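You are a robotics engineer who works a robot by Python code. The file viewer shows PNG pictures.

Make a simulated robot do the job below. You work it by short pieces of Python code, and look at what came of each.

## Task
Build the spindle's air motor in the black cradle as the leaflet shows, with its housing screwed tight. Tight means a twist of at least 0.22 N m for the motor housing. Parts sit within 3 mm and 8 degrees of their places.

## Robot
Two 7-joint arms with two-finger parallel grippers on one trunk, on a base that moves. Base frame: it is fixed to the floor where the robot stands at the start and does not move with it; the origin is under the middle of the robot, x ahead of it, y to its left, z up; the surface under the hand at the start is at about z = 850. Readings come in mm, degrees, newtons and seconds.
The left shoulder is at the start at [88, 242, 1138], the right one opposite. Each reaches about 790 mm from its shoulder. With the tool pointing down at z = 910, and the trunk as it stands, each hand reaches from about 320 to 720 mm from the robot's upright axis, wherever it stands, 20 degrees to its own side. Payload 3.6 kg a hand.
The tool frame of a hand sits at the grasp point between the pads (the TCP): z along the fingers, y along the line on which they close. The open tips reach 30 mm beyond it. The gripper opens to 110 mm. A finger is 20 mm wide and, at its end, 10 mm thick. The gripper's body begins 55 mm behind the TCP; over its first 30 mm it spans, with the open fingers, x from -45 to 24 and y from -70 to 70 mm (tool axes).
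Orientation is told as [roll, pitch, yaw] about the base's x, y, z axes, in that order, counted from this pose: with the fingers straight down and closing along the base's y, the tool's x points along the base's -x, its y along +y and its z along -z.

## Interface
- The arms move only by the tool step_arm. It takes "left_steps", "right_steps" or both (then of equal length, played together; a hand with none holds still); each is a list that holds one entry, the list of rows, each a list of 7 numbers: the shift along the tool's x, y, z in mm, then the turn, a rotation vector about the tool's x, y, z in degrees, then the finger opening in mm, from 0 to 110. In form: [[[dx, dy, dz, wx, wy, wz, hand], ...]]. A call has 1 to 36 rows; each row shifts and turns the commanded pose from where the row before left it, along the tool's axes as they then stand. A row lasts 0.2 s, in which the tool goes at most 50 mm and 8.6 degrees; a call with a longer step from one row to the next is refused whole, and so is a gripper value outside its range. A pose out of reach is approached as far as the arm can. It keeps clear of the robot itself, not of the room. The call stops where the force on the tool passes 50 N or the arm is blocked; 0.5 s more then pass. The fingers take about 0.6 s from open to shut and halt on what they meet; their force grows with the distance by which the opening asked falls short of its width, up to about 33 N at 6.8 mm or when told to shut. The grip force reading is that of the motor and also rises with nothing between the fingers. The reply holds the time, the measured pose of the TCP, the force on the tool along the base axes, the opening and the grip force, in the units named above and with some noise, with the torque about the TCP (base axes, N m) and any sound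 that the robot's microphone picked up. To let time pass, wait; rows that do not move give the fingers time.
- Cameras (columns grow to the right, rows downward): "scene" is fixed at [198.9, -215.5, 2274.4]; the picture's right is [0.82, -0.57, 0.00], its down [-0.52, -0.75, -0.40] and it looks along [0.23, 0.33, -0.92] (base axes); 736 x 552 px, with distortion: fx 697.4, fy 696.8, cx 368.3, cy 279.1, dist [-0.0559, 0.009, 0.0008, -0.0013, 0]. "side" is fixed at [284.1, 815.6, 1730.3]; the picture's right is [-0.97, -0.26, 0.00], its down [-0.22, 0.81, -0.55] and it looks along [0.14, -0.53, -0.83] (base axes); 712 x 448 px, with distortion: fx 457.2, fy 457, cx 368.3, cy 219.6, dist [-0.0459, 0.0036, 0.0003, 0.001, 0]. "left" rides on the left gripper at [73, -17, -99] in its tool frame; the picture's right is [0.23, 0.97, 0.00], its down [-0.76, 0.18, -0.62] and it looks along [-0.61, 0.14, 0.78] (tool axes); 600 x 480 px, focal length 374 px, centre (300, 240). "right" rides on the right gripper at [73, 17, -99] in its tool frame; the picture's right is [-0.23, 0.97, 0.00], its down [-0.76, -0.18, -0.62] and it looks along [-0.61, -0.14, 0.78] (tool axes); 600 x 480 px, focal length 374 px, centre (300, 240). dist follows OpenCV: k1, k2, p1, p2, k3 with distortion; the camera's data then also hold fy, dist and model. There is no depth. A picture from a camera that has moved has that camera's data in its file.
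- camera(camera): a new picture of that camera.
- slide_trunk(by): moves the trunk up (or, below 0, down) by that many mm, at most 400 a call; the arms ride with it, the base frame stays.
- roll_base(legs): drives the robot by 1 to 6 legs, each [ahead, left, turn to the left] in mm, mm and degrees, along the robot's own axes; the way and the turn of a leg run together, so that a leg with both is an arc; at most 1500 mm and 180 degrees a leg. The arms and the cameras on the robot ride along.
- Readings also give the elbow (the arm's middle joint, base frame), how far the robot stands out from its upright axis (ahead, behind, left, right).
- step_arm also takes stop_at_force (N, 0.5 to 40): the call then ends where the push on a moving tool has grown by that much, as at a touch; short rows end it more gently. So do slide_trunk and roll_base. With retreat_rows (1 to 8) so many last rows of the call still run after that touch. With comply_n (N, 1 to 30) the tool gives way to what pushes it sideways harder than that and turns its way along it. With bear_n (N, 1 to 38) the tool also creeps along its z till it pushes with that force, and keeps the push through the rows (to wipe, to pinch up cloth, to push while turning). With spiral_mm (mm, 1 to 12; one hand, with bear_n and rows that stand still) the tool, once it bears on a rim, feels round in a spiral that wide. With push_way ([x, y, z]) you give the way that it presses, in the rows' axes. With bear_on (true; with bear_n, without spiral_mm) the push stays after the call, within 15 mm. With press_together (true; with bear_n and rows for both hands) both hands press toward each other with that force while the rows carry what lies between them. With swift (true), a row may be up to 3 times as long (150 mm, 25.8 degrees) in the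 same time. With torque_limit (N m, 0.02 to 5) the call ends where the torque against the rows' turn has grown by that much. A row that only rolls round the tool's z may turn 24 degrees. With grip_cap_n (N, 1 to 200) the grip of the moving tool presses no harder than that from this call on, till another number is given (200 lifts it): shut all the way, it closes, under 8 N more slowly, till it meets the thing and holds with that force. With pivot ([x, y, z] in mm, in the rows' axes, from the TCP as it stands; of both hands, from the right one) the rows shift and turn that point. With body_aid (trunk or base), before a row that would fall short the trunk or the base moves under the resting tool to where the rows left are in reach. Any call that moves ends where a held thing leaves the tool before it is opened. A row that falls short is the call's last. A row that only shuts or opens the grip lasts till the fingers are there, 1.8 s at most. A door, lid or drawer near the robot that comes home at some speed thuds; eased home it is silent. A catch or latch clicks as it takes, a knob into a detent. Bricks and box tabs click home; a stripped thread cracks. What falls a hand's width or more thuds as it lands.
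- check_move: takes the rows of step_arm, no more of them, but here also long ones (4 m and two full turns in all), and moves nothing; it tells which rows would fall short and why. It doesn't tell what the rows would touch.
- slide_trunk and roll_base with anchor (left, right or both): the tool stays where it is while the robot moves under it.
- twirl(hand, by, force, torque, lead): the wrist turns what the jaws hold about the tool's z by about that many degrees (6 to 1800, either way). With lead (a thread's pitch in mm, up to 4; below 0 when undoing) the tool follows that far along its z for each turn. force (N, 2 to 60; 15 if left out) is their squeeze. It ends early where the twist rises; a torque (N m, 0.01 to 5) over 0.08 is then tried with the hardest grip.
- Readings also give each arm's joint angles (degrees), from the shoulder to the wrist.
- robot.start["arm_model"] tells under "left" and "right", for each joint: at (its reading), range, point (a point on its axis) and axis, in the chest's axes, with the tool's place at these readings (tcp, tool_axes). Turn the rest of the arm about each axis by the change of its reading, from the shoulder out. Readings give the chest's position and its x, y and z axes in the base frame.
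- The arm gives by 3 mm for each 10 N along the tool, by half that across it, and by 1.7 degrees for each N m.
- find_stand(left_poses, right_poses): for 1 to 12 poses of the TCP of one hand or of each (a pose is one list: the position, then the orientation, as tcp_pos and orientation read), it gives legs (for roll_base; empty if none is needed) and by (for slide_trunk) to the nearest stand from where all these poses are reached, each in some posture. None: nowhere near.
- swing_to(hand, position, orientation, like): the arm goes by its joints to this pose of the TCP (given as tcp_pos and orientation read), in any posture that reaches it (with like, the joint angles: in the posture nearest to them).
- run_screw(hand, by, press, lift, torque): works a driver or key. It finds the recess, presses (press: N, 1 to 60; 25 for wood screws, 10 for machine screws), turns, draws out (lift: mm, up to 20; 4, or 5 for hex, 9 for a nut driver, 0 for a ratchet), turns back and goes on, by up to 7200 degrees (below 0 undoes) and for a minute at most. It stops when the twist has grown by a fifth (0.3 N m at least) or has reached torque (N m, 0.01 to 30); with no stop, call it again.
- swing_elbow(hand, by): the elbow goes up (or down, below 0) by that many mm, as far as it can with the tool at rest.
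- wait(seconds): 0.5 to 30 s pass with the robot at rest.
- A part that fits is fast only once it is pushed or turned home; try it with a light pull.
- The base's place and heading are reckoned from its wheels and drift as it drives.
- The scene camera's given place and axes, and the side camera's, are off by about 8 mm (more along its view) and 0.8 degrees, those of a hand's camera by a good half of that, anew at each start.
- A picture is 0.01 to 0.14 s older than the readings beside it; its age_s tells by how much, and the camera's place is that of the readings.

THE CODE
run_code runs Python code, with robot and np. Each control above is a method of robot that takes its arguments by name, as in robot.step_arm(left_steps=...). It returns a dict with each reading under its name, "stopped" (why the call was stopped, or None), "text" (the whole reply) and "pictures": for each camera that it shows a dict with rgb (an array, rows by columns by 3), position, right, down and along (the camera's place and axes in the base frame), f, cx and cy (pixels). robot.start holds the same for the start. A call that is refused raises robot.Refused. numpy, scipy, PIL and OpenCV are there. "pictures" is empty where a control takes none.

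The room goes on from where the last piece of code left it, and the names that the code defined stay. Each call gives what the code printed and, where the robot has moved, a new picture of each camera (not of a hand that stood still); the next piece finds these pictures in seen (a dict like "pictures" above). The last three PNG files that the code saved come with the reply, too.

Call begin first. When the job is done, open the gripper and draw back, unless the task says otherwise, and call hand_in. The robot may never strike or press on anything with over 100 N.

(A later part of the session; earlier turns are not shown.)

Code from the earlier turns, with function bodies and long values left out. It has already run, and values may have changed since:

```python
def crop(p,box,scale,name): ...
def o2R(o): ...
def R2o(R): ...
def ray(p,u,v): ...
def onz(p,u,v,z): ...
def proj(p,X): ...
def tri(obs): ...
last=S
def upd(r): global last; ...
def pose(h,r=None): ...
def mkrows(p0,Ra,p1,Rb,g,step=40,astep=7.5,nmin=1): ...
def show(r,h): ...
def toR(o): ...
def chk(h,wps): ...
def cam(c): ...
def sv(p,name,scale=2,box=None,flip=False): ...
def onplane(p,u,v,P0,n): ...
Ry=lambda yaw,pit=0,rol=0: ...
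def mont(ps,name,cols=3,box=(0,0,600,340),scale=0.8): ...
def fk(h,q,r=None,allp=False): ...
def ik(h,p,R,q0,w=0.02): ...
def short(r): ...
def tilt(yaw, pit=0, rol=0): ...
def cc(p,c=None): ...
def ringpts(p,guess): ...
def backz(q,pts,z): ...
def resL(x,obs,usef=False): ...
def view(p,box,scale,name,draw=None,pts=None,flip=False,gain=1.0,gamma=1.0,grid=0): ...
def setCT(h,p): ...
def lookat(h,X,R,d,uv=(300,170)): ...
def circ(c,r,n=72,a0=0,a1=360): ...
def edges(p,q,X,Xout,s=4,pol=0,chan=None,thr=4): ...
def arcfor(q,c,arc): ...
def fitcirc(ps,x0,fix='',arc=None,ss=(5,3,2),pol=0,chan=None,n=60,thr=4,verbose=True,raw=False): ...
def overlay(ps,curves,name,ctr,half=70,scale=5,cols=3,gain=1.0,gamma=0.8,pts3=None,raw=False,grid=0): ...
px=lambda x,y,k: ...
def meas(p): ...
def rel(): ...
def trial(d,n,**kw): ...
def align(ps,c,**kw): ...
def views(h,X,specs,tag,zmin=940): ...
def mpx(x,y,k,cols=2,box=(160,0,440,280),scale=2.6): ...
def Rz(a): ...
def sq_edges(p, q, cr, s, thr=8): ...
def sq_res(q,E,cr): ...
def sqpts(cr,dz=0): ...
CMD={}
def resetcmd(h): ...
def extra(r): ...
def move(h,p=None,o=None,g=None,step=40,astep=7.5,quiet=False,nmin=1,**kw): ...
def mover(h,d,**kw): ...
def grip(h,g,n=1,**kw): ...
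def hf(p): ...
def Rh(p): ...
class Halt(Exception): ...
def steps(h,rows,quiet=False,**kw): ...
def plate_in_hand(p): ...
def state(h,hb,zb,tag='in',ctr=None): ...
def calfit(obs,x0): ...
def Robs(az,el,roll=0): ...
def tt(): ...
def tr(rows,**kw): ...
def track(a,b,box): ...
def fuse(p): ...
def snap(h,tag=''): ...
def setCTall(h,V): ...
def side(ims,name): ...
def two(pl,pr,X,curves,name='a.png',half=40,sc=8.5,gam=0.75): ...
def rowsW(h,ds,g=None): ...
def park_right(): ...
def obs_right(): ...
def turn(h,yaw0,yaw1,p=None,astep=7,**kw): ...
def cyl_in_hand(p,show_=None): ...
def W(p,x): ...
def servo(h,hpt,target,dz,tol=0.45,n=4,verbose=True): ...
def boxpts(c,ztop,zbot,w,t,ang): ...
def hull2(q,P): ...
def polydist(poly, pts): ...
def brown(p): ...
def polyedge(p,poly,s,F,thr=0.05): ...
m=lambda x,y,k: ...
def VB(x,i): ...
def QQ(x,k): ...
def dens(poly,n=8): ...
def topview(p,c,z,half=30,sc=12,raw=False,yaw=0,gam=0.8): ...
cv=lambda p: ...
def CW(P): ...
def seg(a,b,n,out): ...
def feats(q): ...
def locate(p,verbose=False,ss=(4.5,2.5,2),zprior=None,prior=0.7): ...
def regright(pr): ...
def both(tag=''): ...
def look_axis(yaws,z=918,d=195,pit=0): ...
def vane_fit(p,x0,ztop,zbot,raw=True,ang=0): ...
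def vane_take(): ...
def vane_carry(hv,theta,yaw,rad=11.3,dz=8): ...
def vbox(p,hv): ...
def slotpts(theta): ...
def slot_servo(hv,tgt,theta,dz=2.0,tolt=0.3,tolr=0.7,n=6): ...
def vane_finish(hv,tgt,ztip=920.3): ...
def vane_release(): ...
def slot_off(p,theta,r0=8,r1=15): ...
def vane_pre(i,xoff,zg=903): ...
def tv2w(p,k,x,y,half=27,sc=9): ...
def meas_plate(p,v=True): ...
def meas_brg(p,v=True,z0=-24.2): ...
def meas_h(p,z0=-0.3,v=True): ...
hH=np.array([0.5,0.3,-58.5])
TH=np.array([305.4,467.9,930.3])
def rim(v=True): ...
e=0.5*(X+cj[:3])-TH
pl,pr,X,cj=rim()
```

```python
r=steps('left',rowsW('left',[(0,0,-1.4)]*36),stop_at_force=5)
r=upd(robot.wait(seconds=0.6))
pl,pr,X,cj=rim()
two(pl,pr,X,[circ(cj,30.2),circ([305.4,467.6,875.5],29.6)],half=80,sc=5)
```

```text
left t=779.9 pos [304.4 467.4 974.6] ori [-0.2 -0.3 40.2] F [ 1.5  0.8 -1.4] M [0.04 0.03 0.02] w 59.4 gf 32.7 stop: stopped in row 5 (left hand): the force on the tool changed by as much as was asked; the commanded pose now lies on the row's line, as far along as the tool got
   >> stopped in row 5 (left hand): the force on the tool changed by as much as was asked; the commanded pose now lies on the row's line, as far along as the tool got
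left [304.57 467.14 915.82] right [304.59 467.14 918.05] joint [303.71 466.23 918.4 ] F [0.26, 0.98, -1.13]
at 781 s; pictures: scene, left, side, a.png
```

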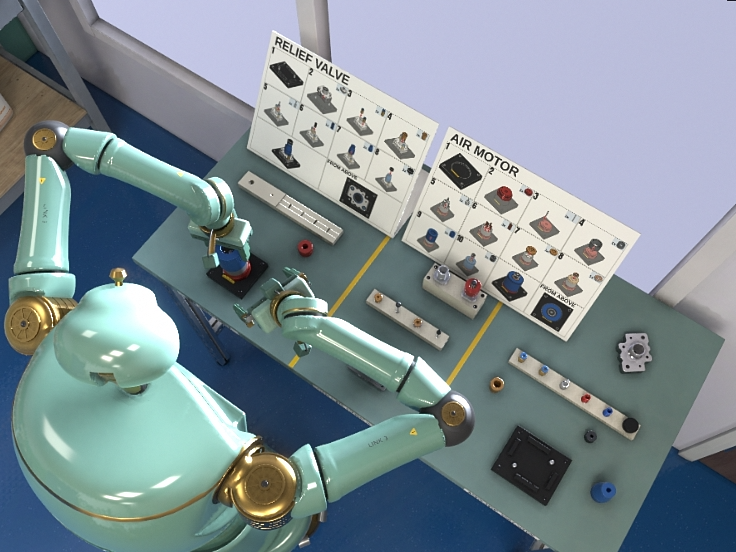

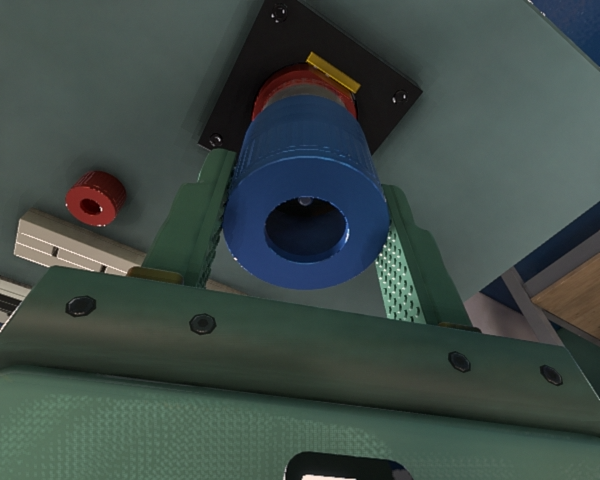

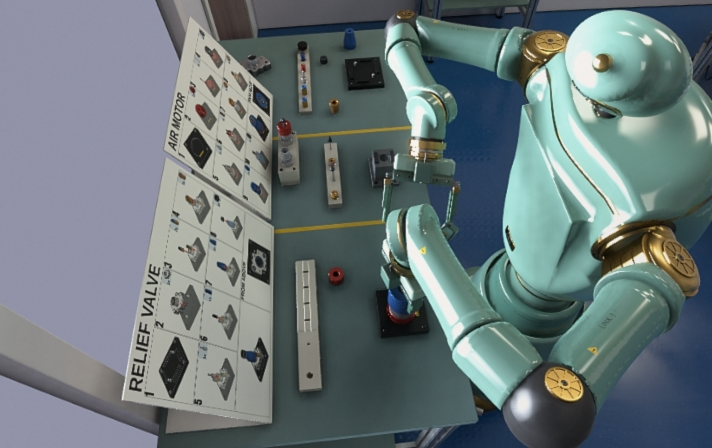

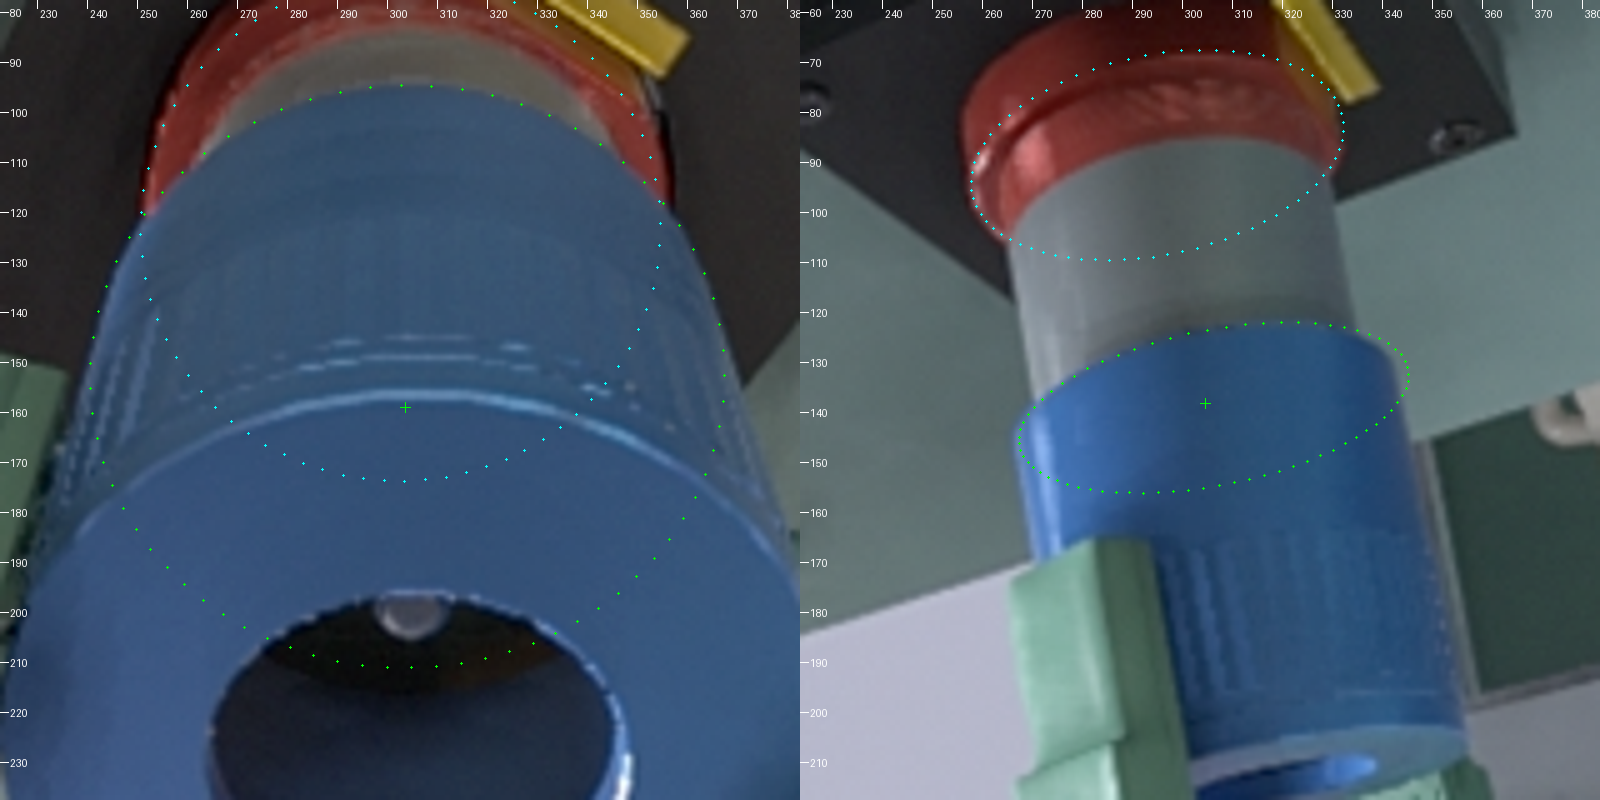

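```python
r=steps('left',rowsW('left',[(0.2,0.35,1.0),(0.2,0.35,0.3)]),quiet=True)
r=steps('left',rowsW('left',[(0,0,-1.0)]*6+[(0,0,-1.4)]*30),stop_at_force=5)
r=upd(robot.wait(seconds=0.6))
pl,pr,X,cj=rim()
two(pl,pr,X,[circ(cj,30.2),circ([305.4,467.6,875.5],29.6)],half=80,sc=5)
```

```text
left t=788.5 pos [305.3 467.5 937.1] ori [-0.1  0.1 40.4] F [-1.1 -2.2 -2. ] M [0.   0.15 0.01] w 59.4 gf 33.1 stop: stopped in row 31 (left hand): the force on the tool changed by as much as was asked; the commanded pose now lies on the row's line, as far along as the tool got
   >> stopped in row 31 (left hand): the force on the tool changed by as much as was asked; the commanded pose now lies on the row's line, as far along as the tool got
left [304.15 467.51 878.21] right [305.31 467.51 879.95] joint [303.96 467.06 880.21] F [-2.58, -3.21, -1.61]
at 790 s; pictures: scene, left, side, a.png
```

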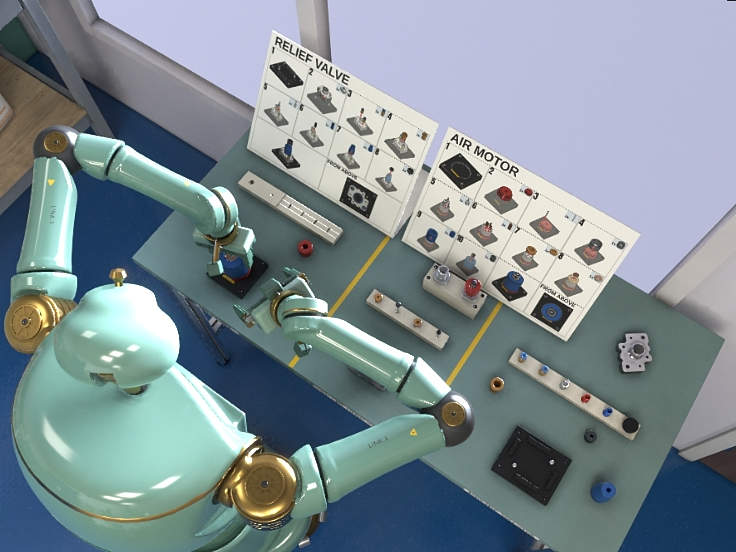

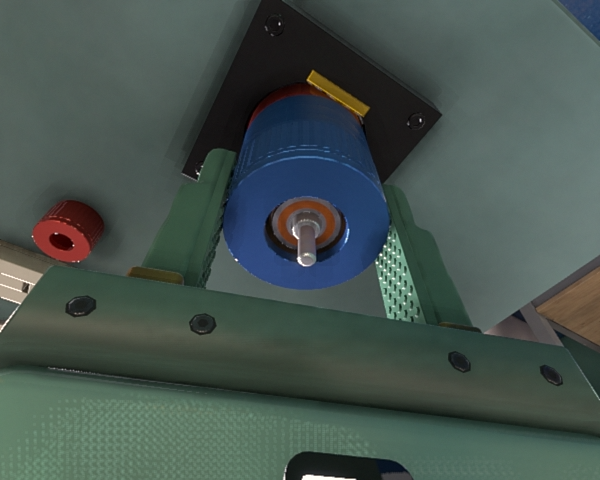

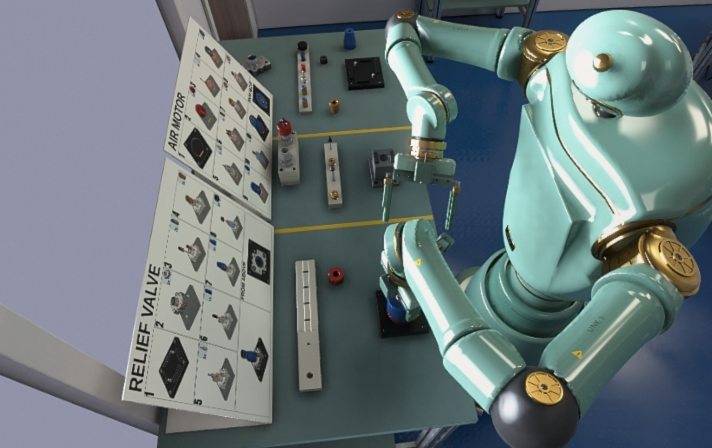

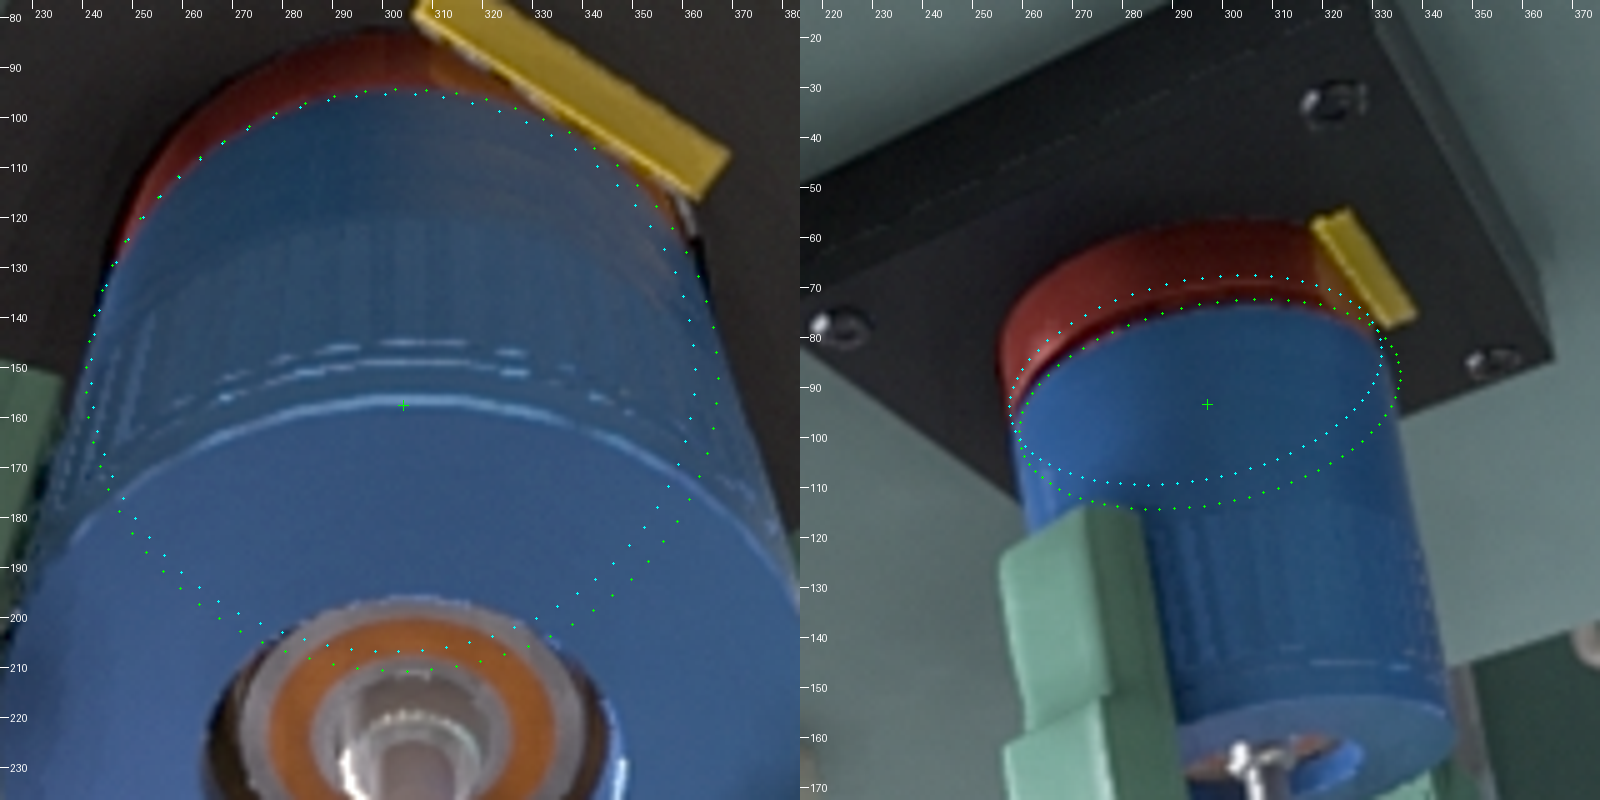

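```python
r=steps('left',[[0,0,0,0,0,0,0.]]*6,bear_n=4,comply_n=1); extra(r)
print(r['left_mean force'])
pl,pr,X,cj=rim()
meas_h(pl)
two(pl,pr,X,[circ(cj,30.2),circ([305.4,467.6,875.5],29.6)],half=80,sc=5)
```

```text
left t=791.1 pos [305.2 467.4 937.1] ori [ 0.   0.  40.4] F [0.2 1.5 1.7] M [0.02 0.18 0.  ] w 59.4 gf 33.2 stop: None
[-1.05, -0.1, 2.98]
left [303.8  467.58 878.34] right [305.2  467.58 879.67] joint [303.82 467.1  879.86] F [0.48, 1.48, 1.51]
housing in hand: top [ 0.38  0.36  0.14 30.1 ] bottom [ -0.1    0.52 -58.46  30.2 ]
at 792 s; pictures: scene, side, a.png
```

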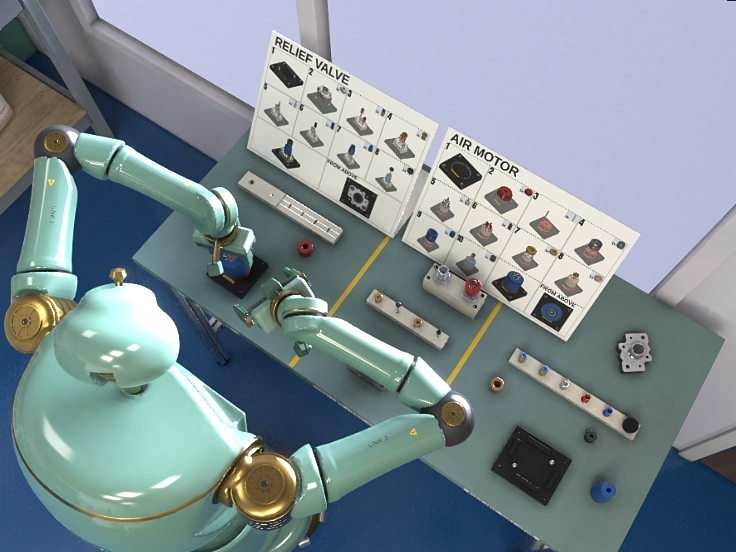

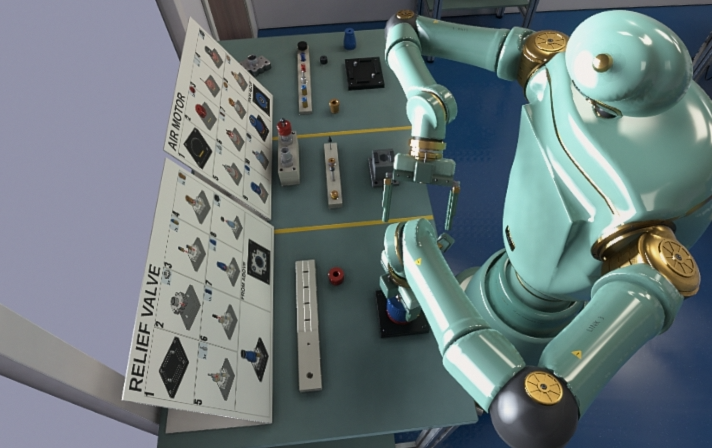

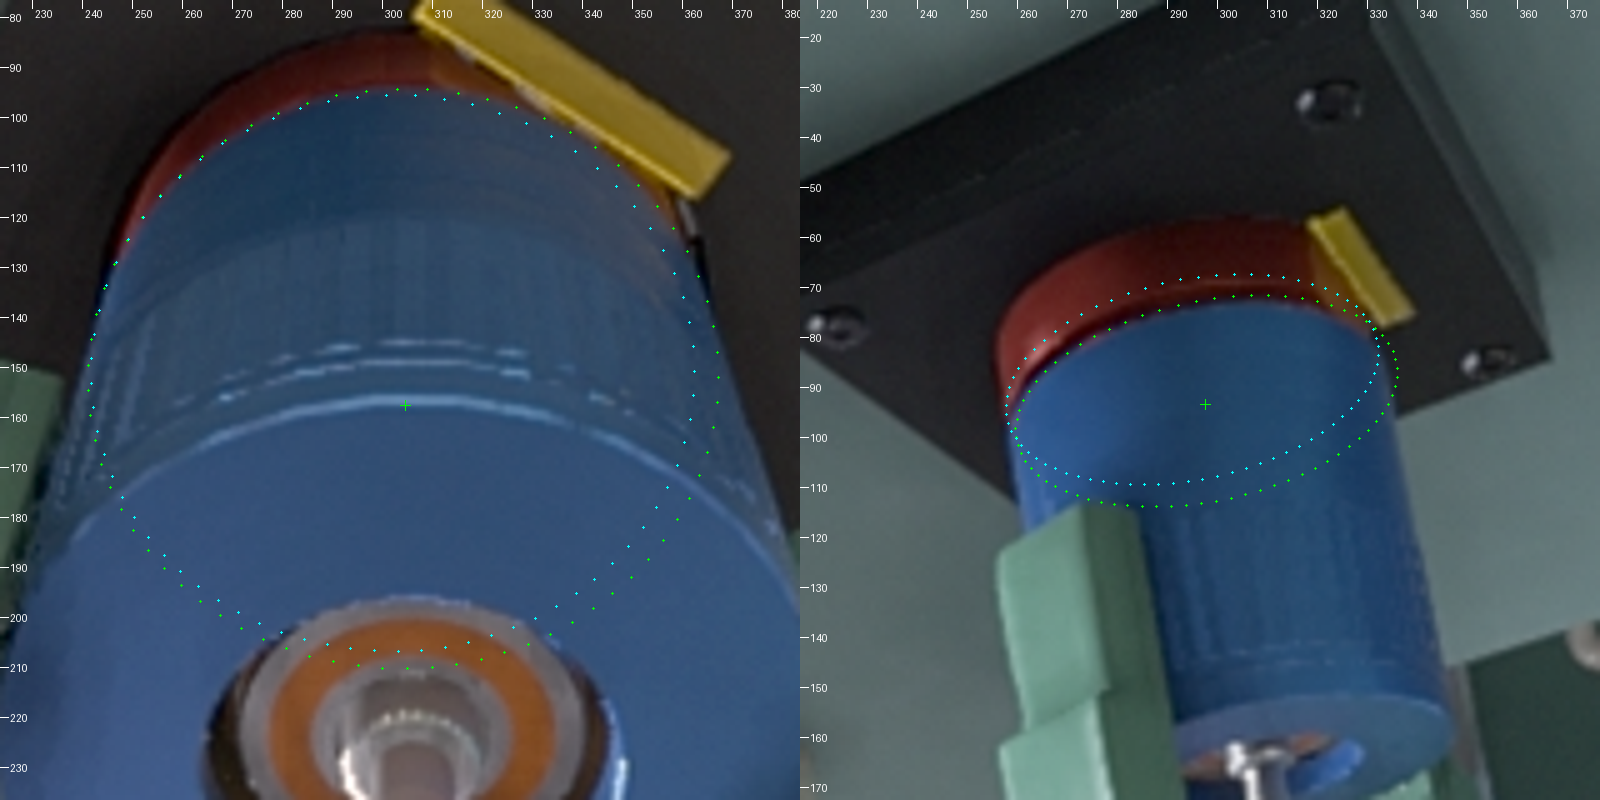

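```python
def rpic():
    pr=dict(cam('right')); pr['tcp'],pr['R']=pose('right'); pr['hand']='right'; fuse(pr); return regright(pr)
PR0=rpic()
def hz(p=None,z0=880):
    """height of the housing's lower rim from the fixed right camera"""
    p=dict(PR0,rgb=(p or cam('right'))['rgb']); p.pop('_g',None)
    c=fitcirc([p],[305.2,467.6,z0,30.2],fix='yr',ss=(4,2.5,2),arc=('near',60),chan=(-1,0,1),pol=-1,verbose=False)
    return c,p
LOG=[]
c,p=hz(); LOG.append((0,c[2])); print(c)
r=steps('left',[[0,0,0,0,0,5.0,0.]]*20,bear_n=4,torque_limit=0.14,grip_cap_n=14); extra(r)
c,p=hz(); LOG.append((100,c[2])); print(c,last['left_joint angles'])
view(p,(230,30,370,200),5,'a.png',draw=[proj(cc(p),circ(c,30.2))],gamma=0.75,grid=10)
```

```text
[305.24 467.6  879.64  30.2 ]
left t=796.0 pos [305.2 467.2 936.8] ori [ -0.1   0.  -60. ] F [-1.2 -0.5  3.7] M [ 0.03 -0.02  0.05] w 59.8 gf 13.7 stop: None
[305.83 467.6  879.43  30.2 ] [106.2, 41.1, -98.1, 120.0, 122.4, -101.2, 28.3]
at 796 s; pictures: scene, left, side, a.png
```

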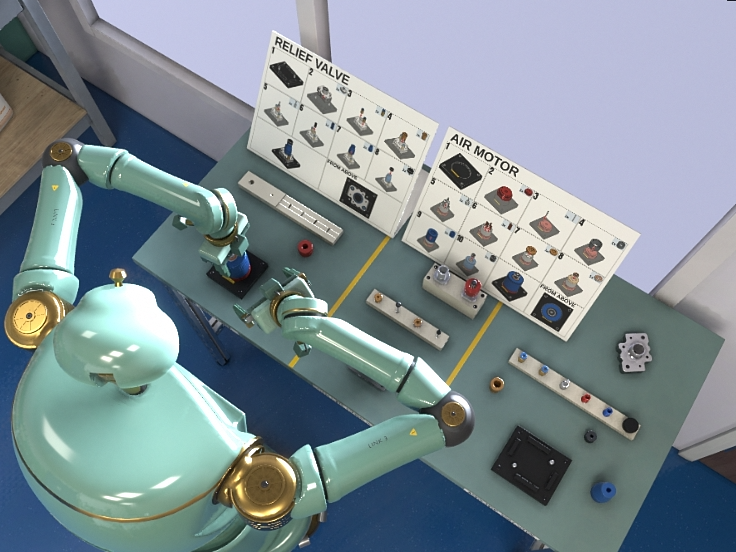

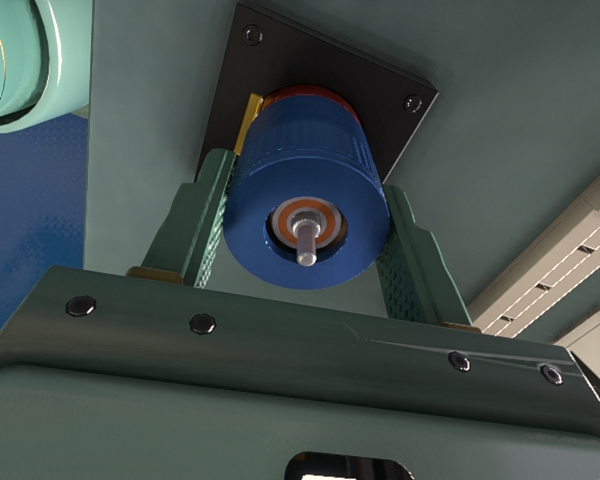

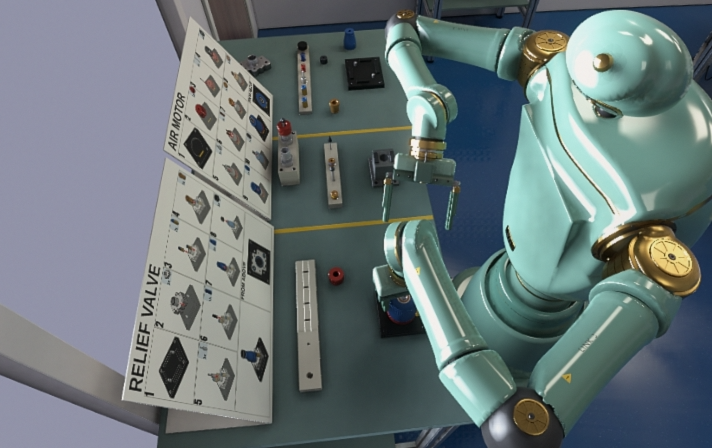

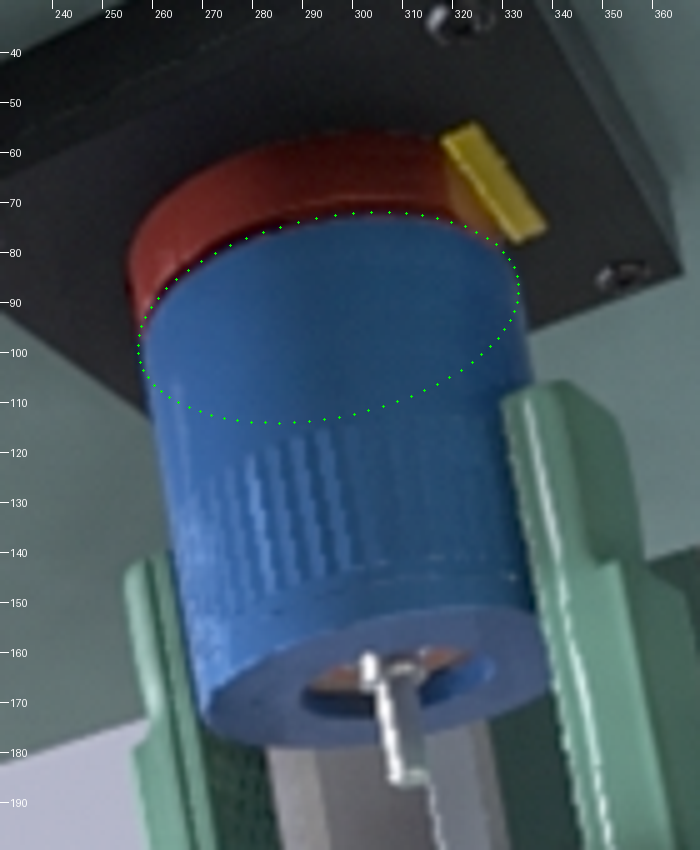

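```python
r=steps('left',[[0,0,0,0,0,5.0,0.]]*28,bear_n=4,torque_limit=0.14); extra(r)
c,p=hz(); LOG.append((240,c[2])); print(c,last['left_joint angles'])
def brg_depth(pl):
    q=hf(pl)
    t_=fitcirc([q],[0.4,0.3,0.1,30.1],fix='r',raw=True,ss=(4,2.5,2),verbose=False)
    b=fitcirc([q],[t_[0],t_[1],t_[2]-3,10.5],fix='r',raw=True,ss=(5,2,1.5),chan=(1,0,-1),pol=-1,arc=('near',110),verbose=False)
    b2=fitcirc([q],[t_[0],t_[1],b[2],10.5],fix='xyr',raw=True,ss=(2,1.5),chan=(1,0,-1),pol=-1,arc=('near',110),verbose=False)
    print('housing top',t_[:3],'bearing',b[:3],'bearing below top %.2f'%(t_[2]-b2[2]))
    return t_[2]-b2[2]
brg_depth(pl); brg_depth(snap('left'))
view(p,(230,30,370,200),5,'a.png',draw=[proj(cc(p),circ(c,30.2))],gamma=0.75,grid=10)
```

```text
left t=802.0 pos [306.2 467.7 937. ] ori [ -0.1   0.1 160. ] F [-1.3  0.5  4.3] M [-0.04  0.    0.03] w 59.8 gf 14.1 stop: None
[305.91 467.6  879.04  30.2 ] [87.8, 40.6, -76.9, 120.2, 125.7, -122.3, -101.5]
housing top [0.42 0.39 0.09] bearing [-0.51  0.32 -2.93] bearing below top 4.45
housing top [ 1.48  0.68 -0.6 ] bearing [ 0.31 -0.05 -3.85] bearing below top 4.81
at 802 s; pictures: scene, left, side, a.png
```

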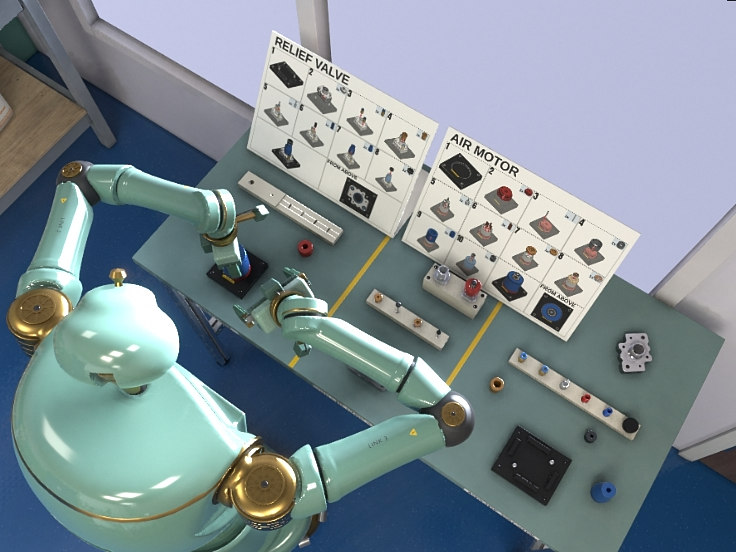

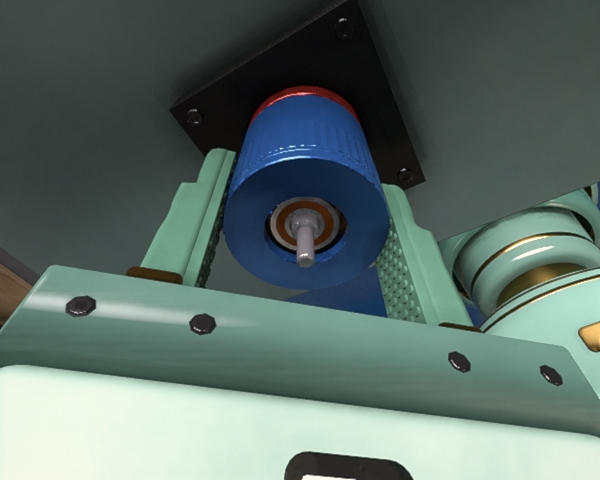

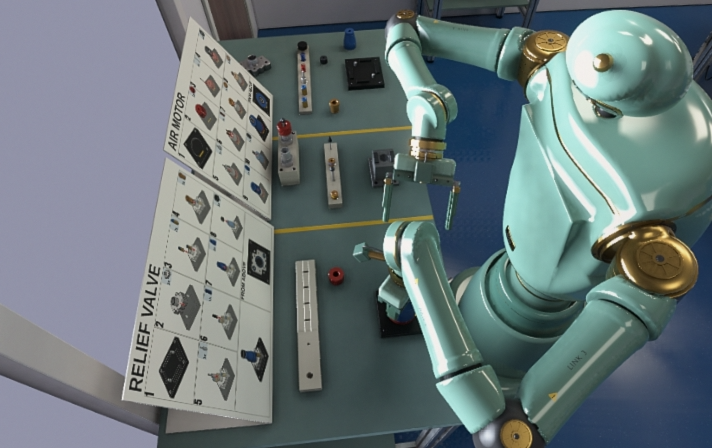

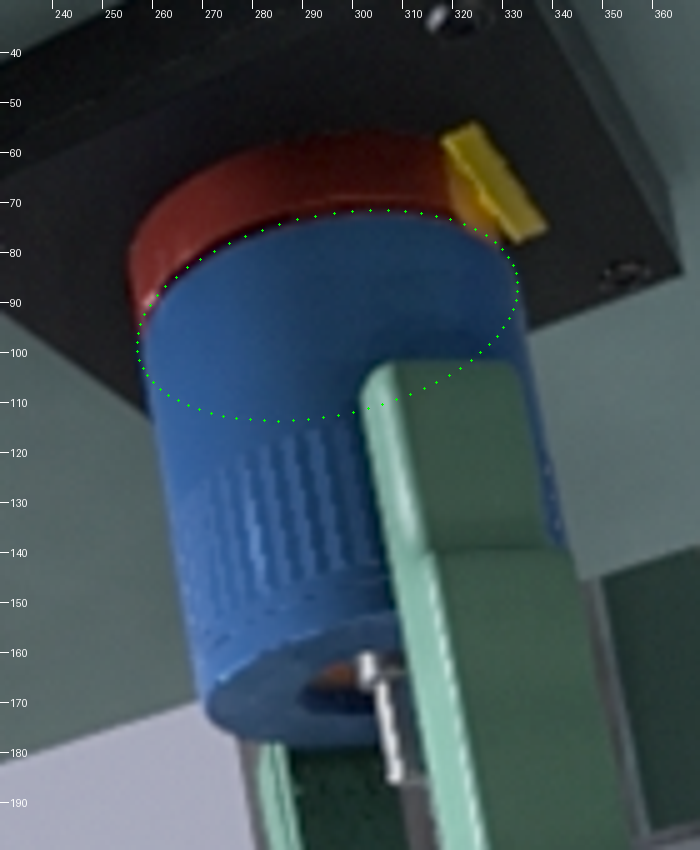

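```python
def back(deg,opn=70):
    r=steps('left',[[0,0,0,0,0,0,float(opn)]]*2,quiet=True)
    n=int(np.ceil(abs(deg)/14))
    r=steps('left',[[0,0,0,0,0,-deg/n,float(opn)]]*n,quiet=True)
    if r['stopped'] or short(r): show(r,'left'); extra(r)
    return r
def recentre(z=None,v=True):
    """open hand: centre it on the housing by the hand camera"""
    p=snap('left'); q=hf(p)
    t_=fitcirc([q],[0.4,0.3,-0.5,30.1],fix='r',raw=True,ss=(6,3,2),verbose=False)
    if v: print('  housing top in hand',t_[:3],'tcp',p['tcp'])
    return t_
pA1=cam('right'); lA1=snap('left')
r=back(240); show(r,'left')
t_=recentre(); c,p=hz(); print(c)
pOpen1=p
view(p,(230,30,370,200),5,'a.png',draw=[proj(cc(p),circ(c,30.2))],gamma=0.75,grid=10)
```

```text
left t=808.4 pos [305.9 466.4 935.4] ori [ 0.2 -0.2 40. ] F [-0.2  0.3  0. ] M [-0.05  0.03 -0.02] w 70.4 gf 0.1 stop: None
  housing top in hand [0.5  0.65 1.08] tcp [305.47 466.95 935.17]
[305.4  467.6  879.23  30.2 ]
at 809 s; pictures: scene, left, side, a.png
```

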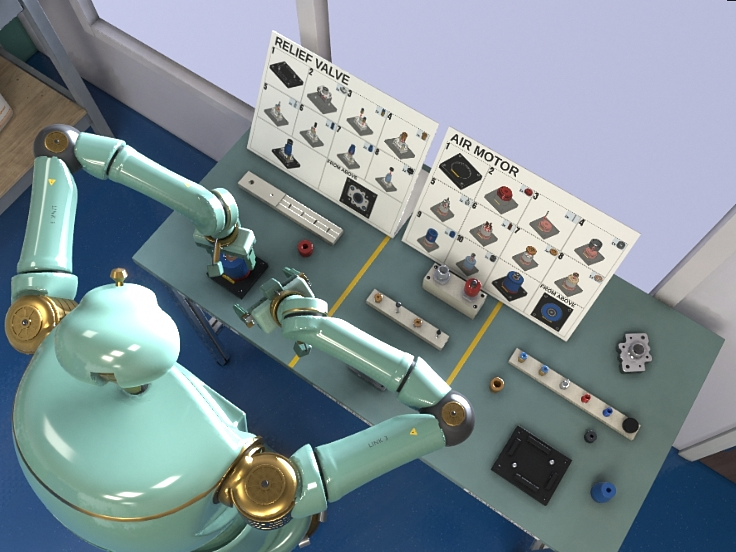

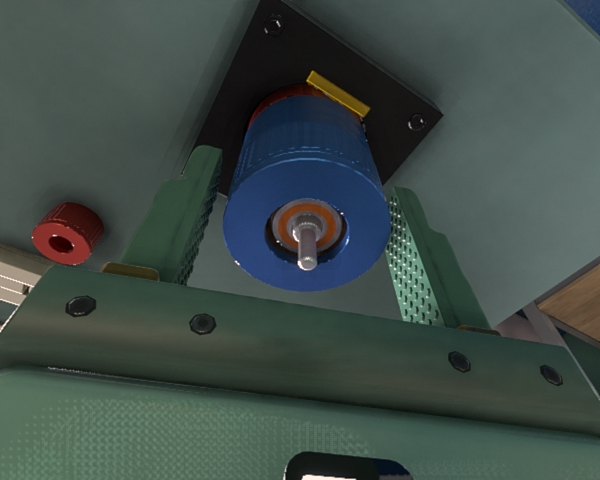

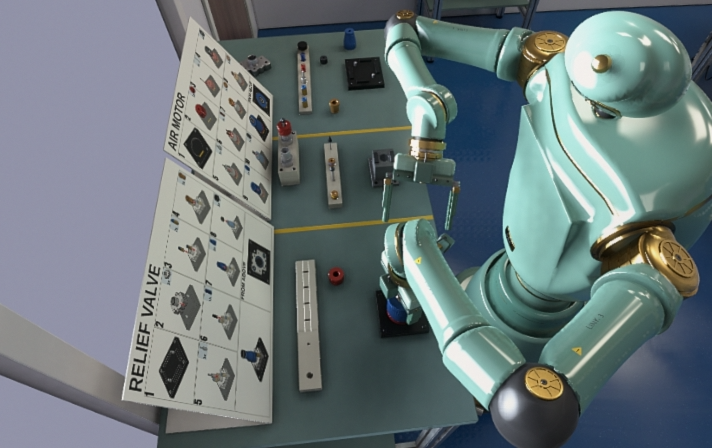

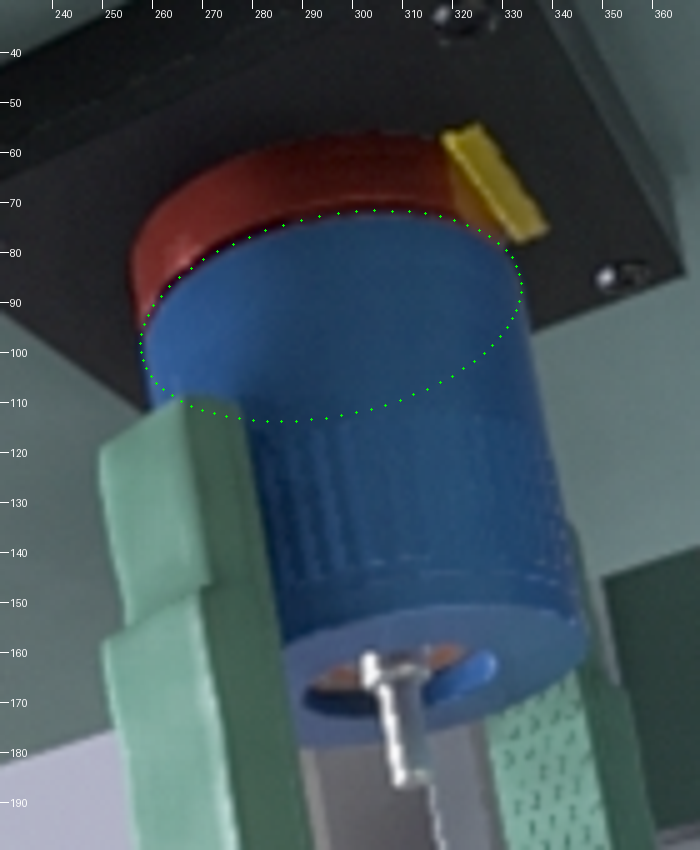

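```python
def stroke(deg=240,per=6,bear=4,lim=0.13,cap=9):
    r=steps('left',[[0,0,0,0,0,0,0.]]*2,grip_cap_n=cap,quiet=True)
    n=int(np.ceil(deg/per)); done=0
    while n>0:
        k=min(n,36)
        r=steps('left',[[0,0,0,0,0,per,0.]]*k,bear_n=bear,torque_limit=lim,quiet=True); n-=k
        if r['stopped'] or short(r): break
    show(r,'left'); extra(r)
    return r
r=stroke(240,per=240/36)
c,p=hz(); print(c); brg_depth(snap('left'))
side([view(x,(240,40,360,200),6,None,gamma=0.75,grid=10) for x in (pA1,p)],'a.png')
```

```text
left t=817.8 pos [305.3 468.9 934.9] ori [  0.2  -0.1 160.2] F [-1.   1.2  4.1] M [0.01 0.03 0.02] w 58.9 gf 9.2 stop: None
[305.23 467.6  878.62  30.2 ]
housing top [1.54 0.68 0.69] bearing [ 0.07 -0.09 -1.42] bearing below top 3.92
at 818 s; pictures: scene, left, side, a.png
```

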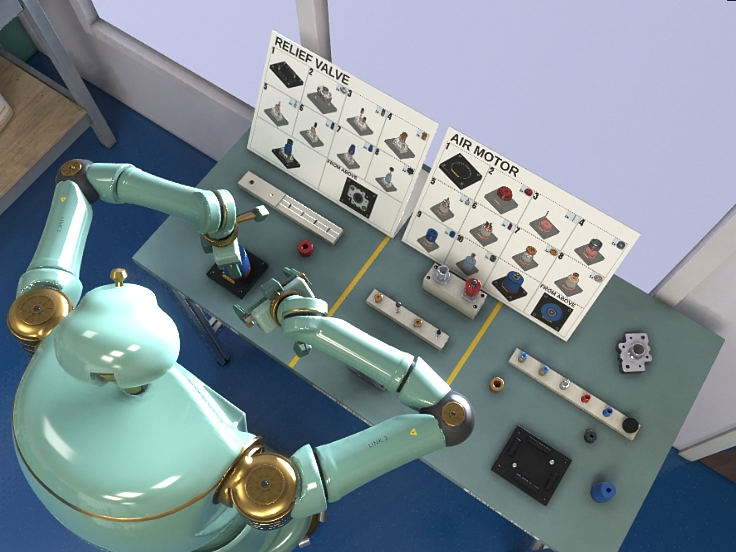

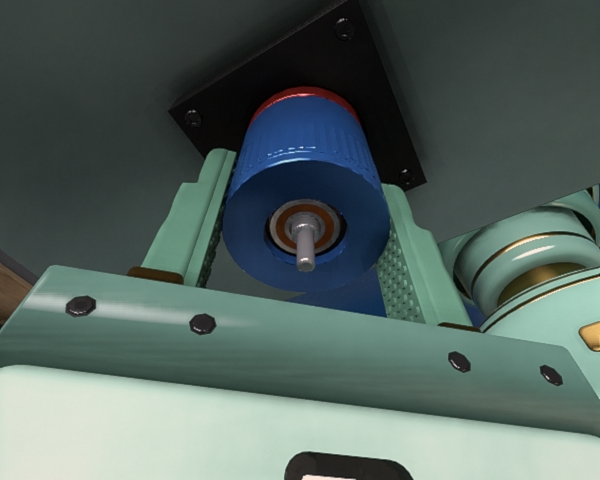

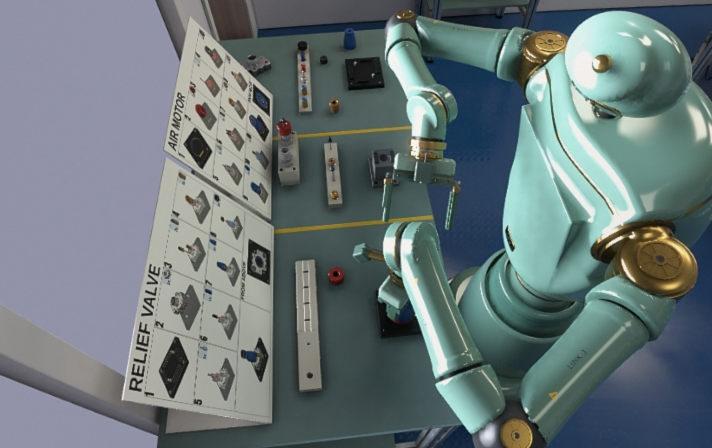

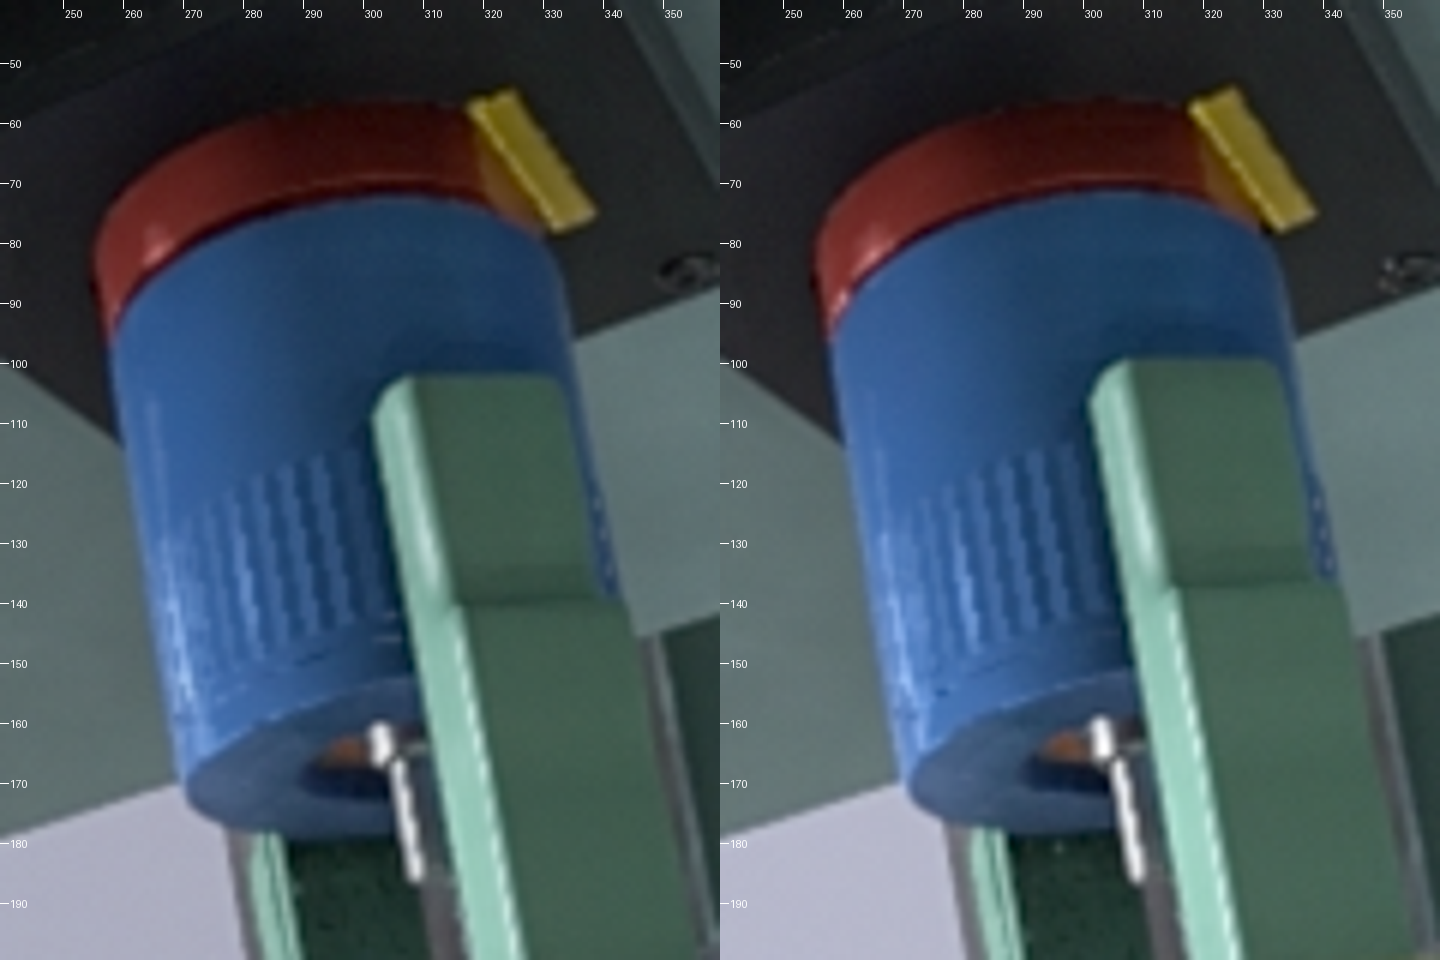

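```python
def regrip_at40():
    yaw=R2o(CMD['left'][1])[2]
    deg=(40-yaw)%360
    r=back(deg)
    t_=recentre()
    e=np.array([t_[0]-0.4,t_[1]-0.3,t_[2]-0.5])
    if np.hypot(*e[:2])>0.8 or abs(e[2])>1.5:
        d=Rz(40)@e*np.array([0.8,0.8,1]); move('left',CMD['left'][0]+d,Ry(40),quiet=True); recentre()
for i in range(2):
    regrip_at40()
    r=stroke(240,per=240/48)
    c,p=hz(); print(c); brg_depth(snap('left'))
    if r['stopped']: break
side([view(x,(240,40,360,200),6,None,gamma=0.75,grid=10) for x in (pA1,p)],'a.png')
```

```text
housing top in hand [0.82 0.49 2.89] tcp [305.25 467.91 932.89]
  housing top in hand [0.28 0.57 1.44] tcp [305.5  467.96 934.29]
left t=836.6 pos [304.8 466.7 934.8] ori [  0.   -0.1 159.9] F [-0.9 -1.2  4.4] M [-0.02 -0.02  0.03] w 59.1 gf 9.6 stop: None
[305.55 467.6  878.11  30.2 ]
housing top [1.78 0.72 0.07] bearing [ 0.44 -0.08 -1.57] bearing below top 3.11
  housing top in hand [ 0.55 -1.03  2.8 ] tcp [303.46 468.99 931.82]
  housing top in hand [0.29 1.09 0.63] tcp [305.96 467.41 934.36]
left t=856.5 pos [305.2 467.8 932.9] ori [  0.    0.  160.2] F [-1.6 -0.3  2.8] M [ 0.04 -0.03  0.07] w 59.8 gf 9.7 stop: None
[305.37 467.6  877.6   30.2 ]
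housing top [1.43 0.7  0.69] bearing [ 0.03 -0.08 -0.11] bearing below top 2.34
at 857 s; pictures: scene, side, a.png
```

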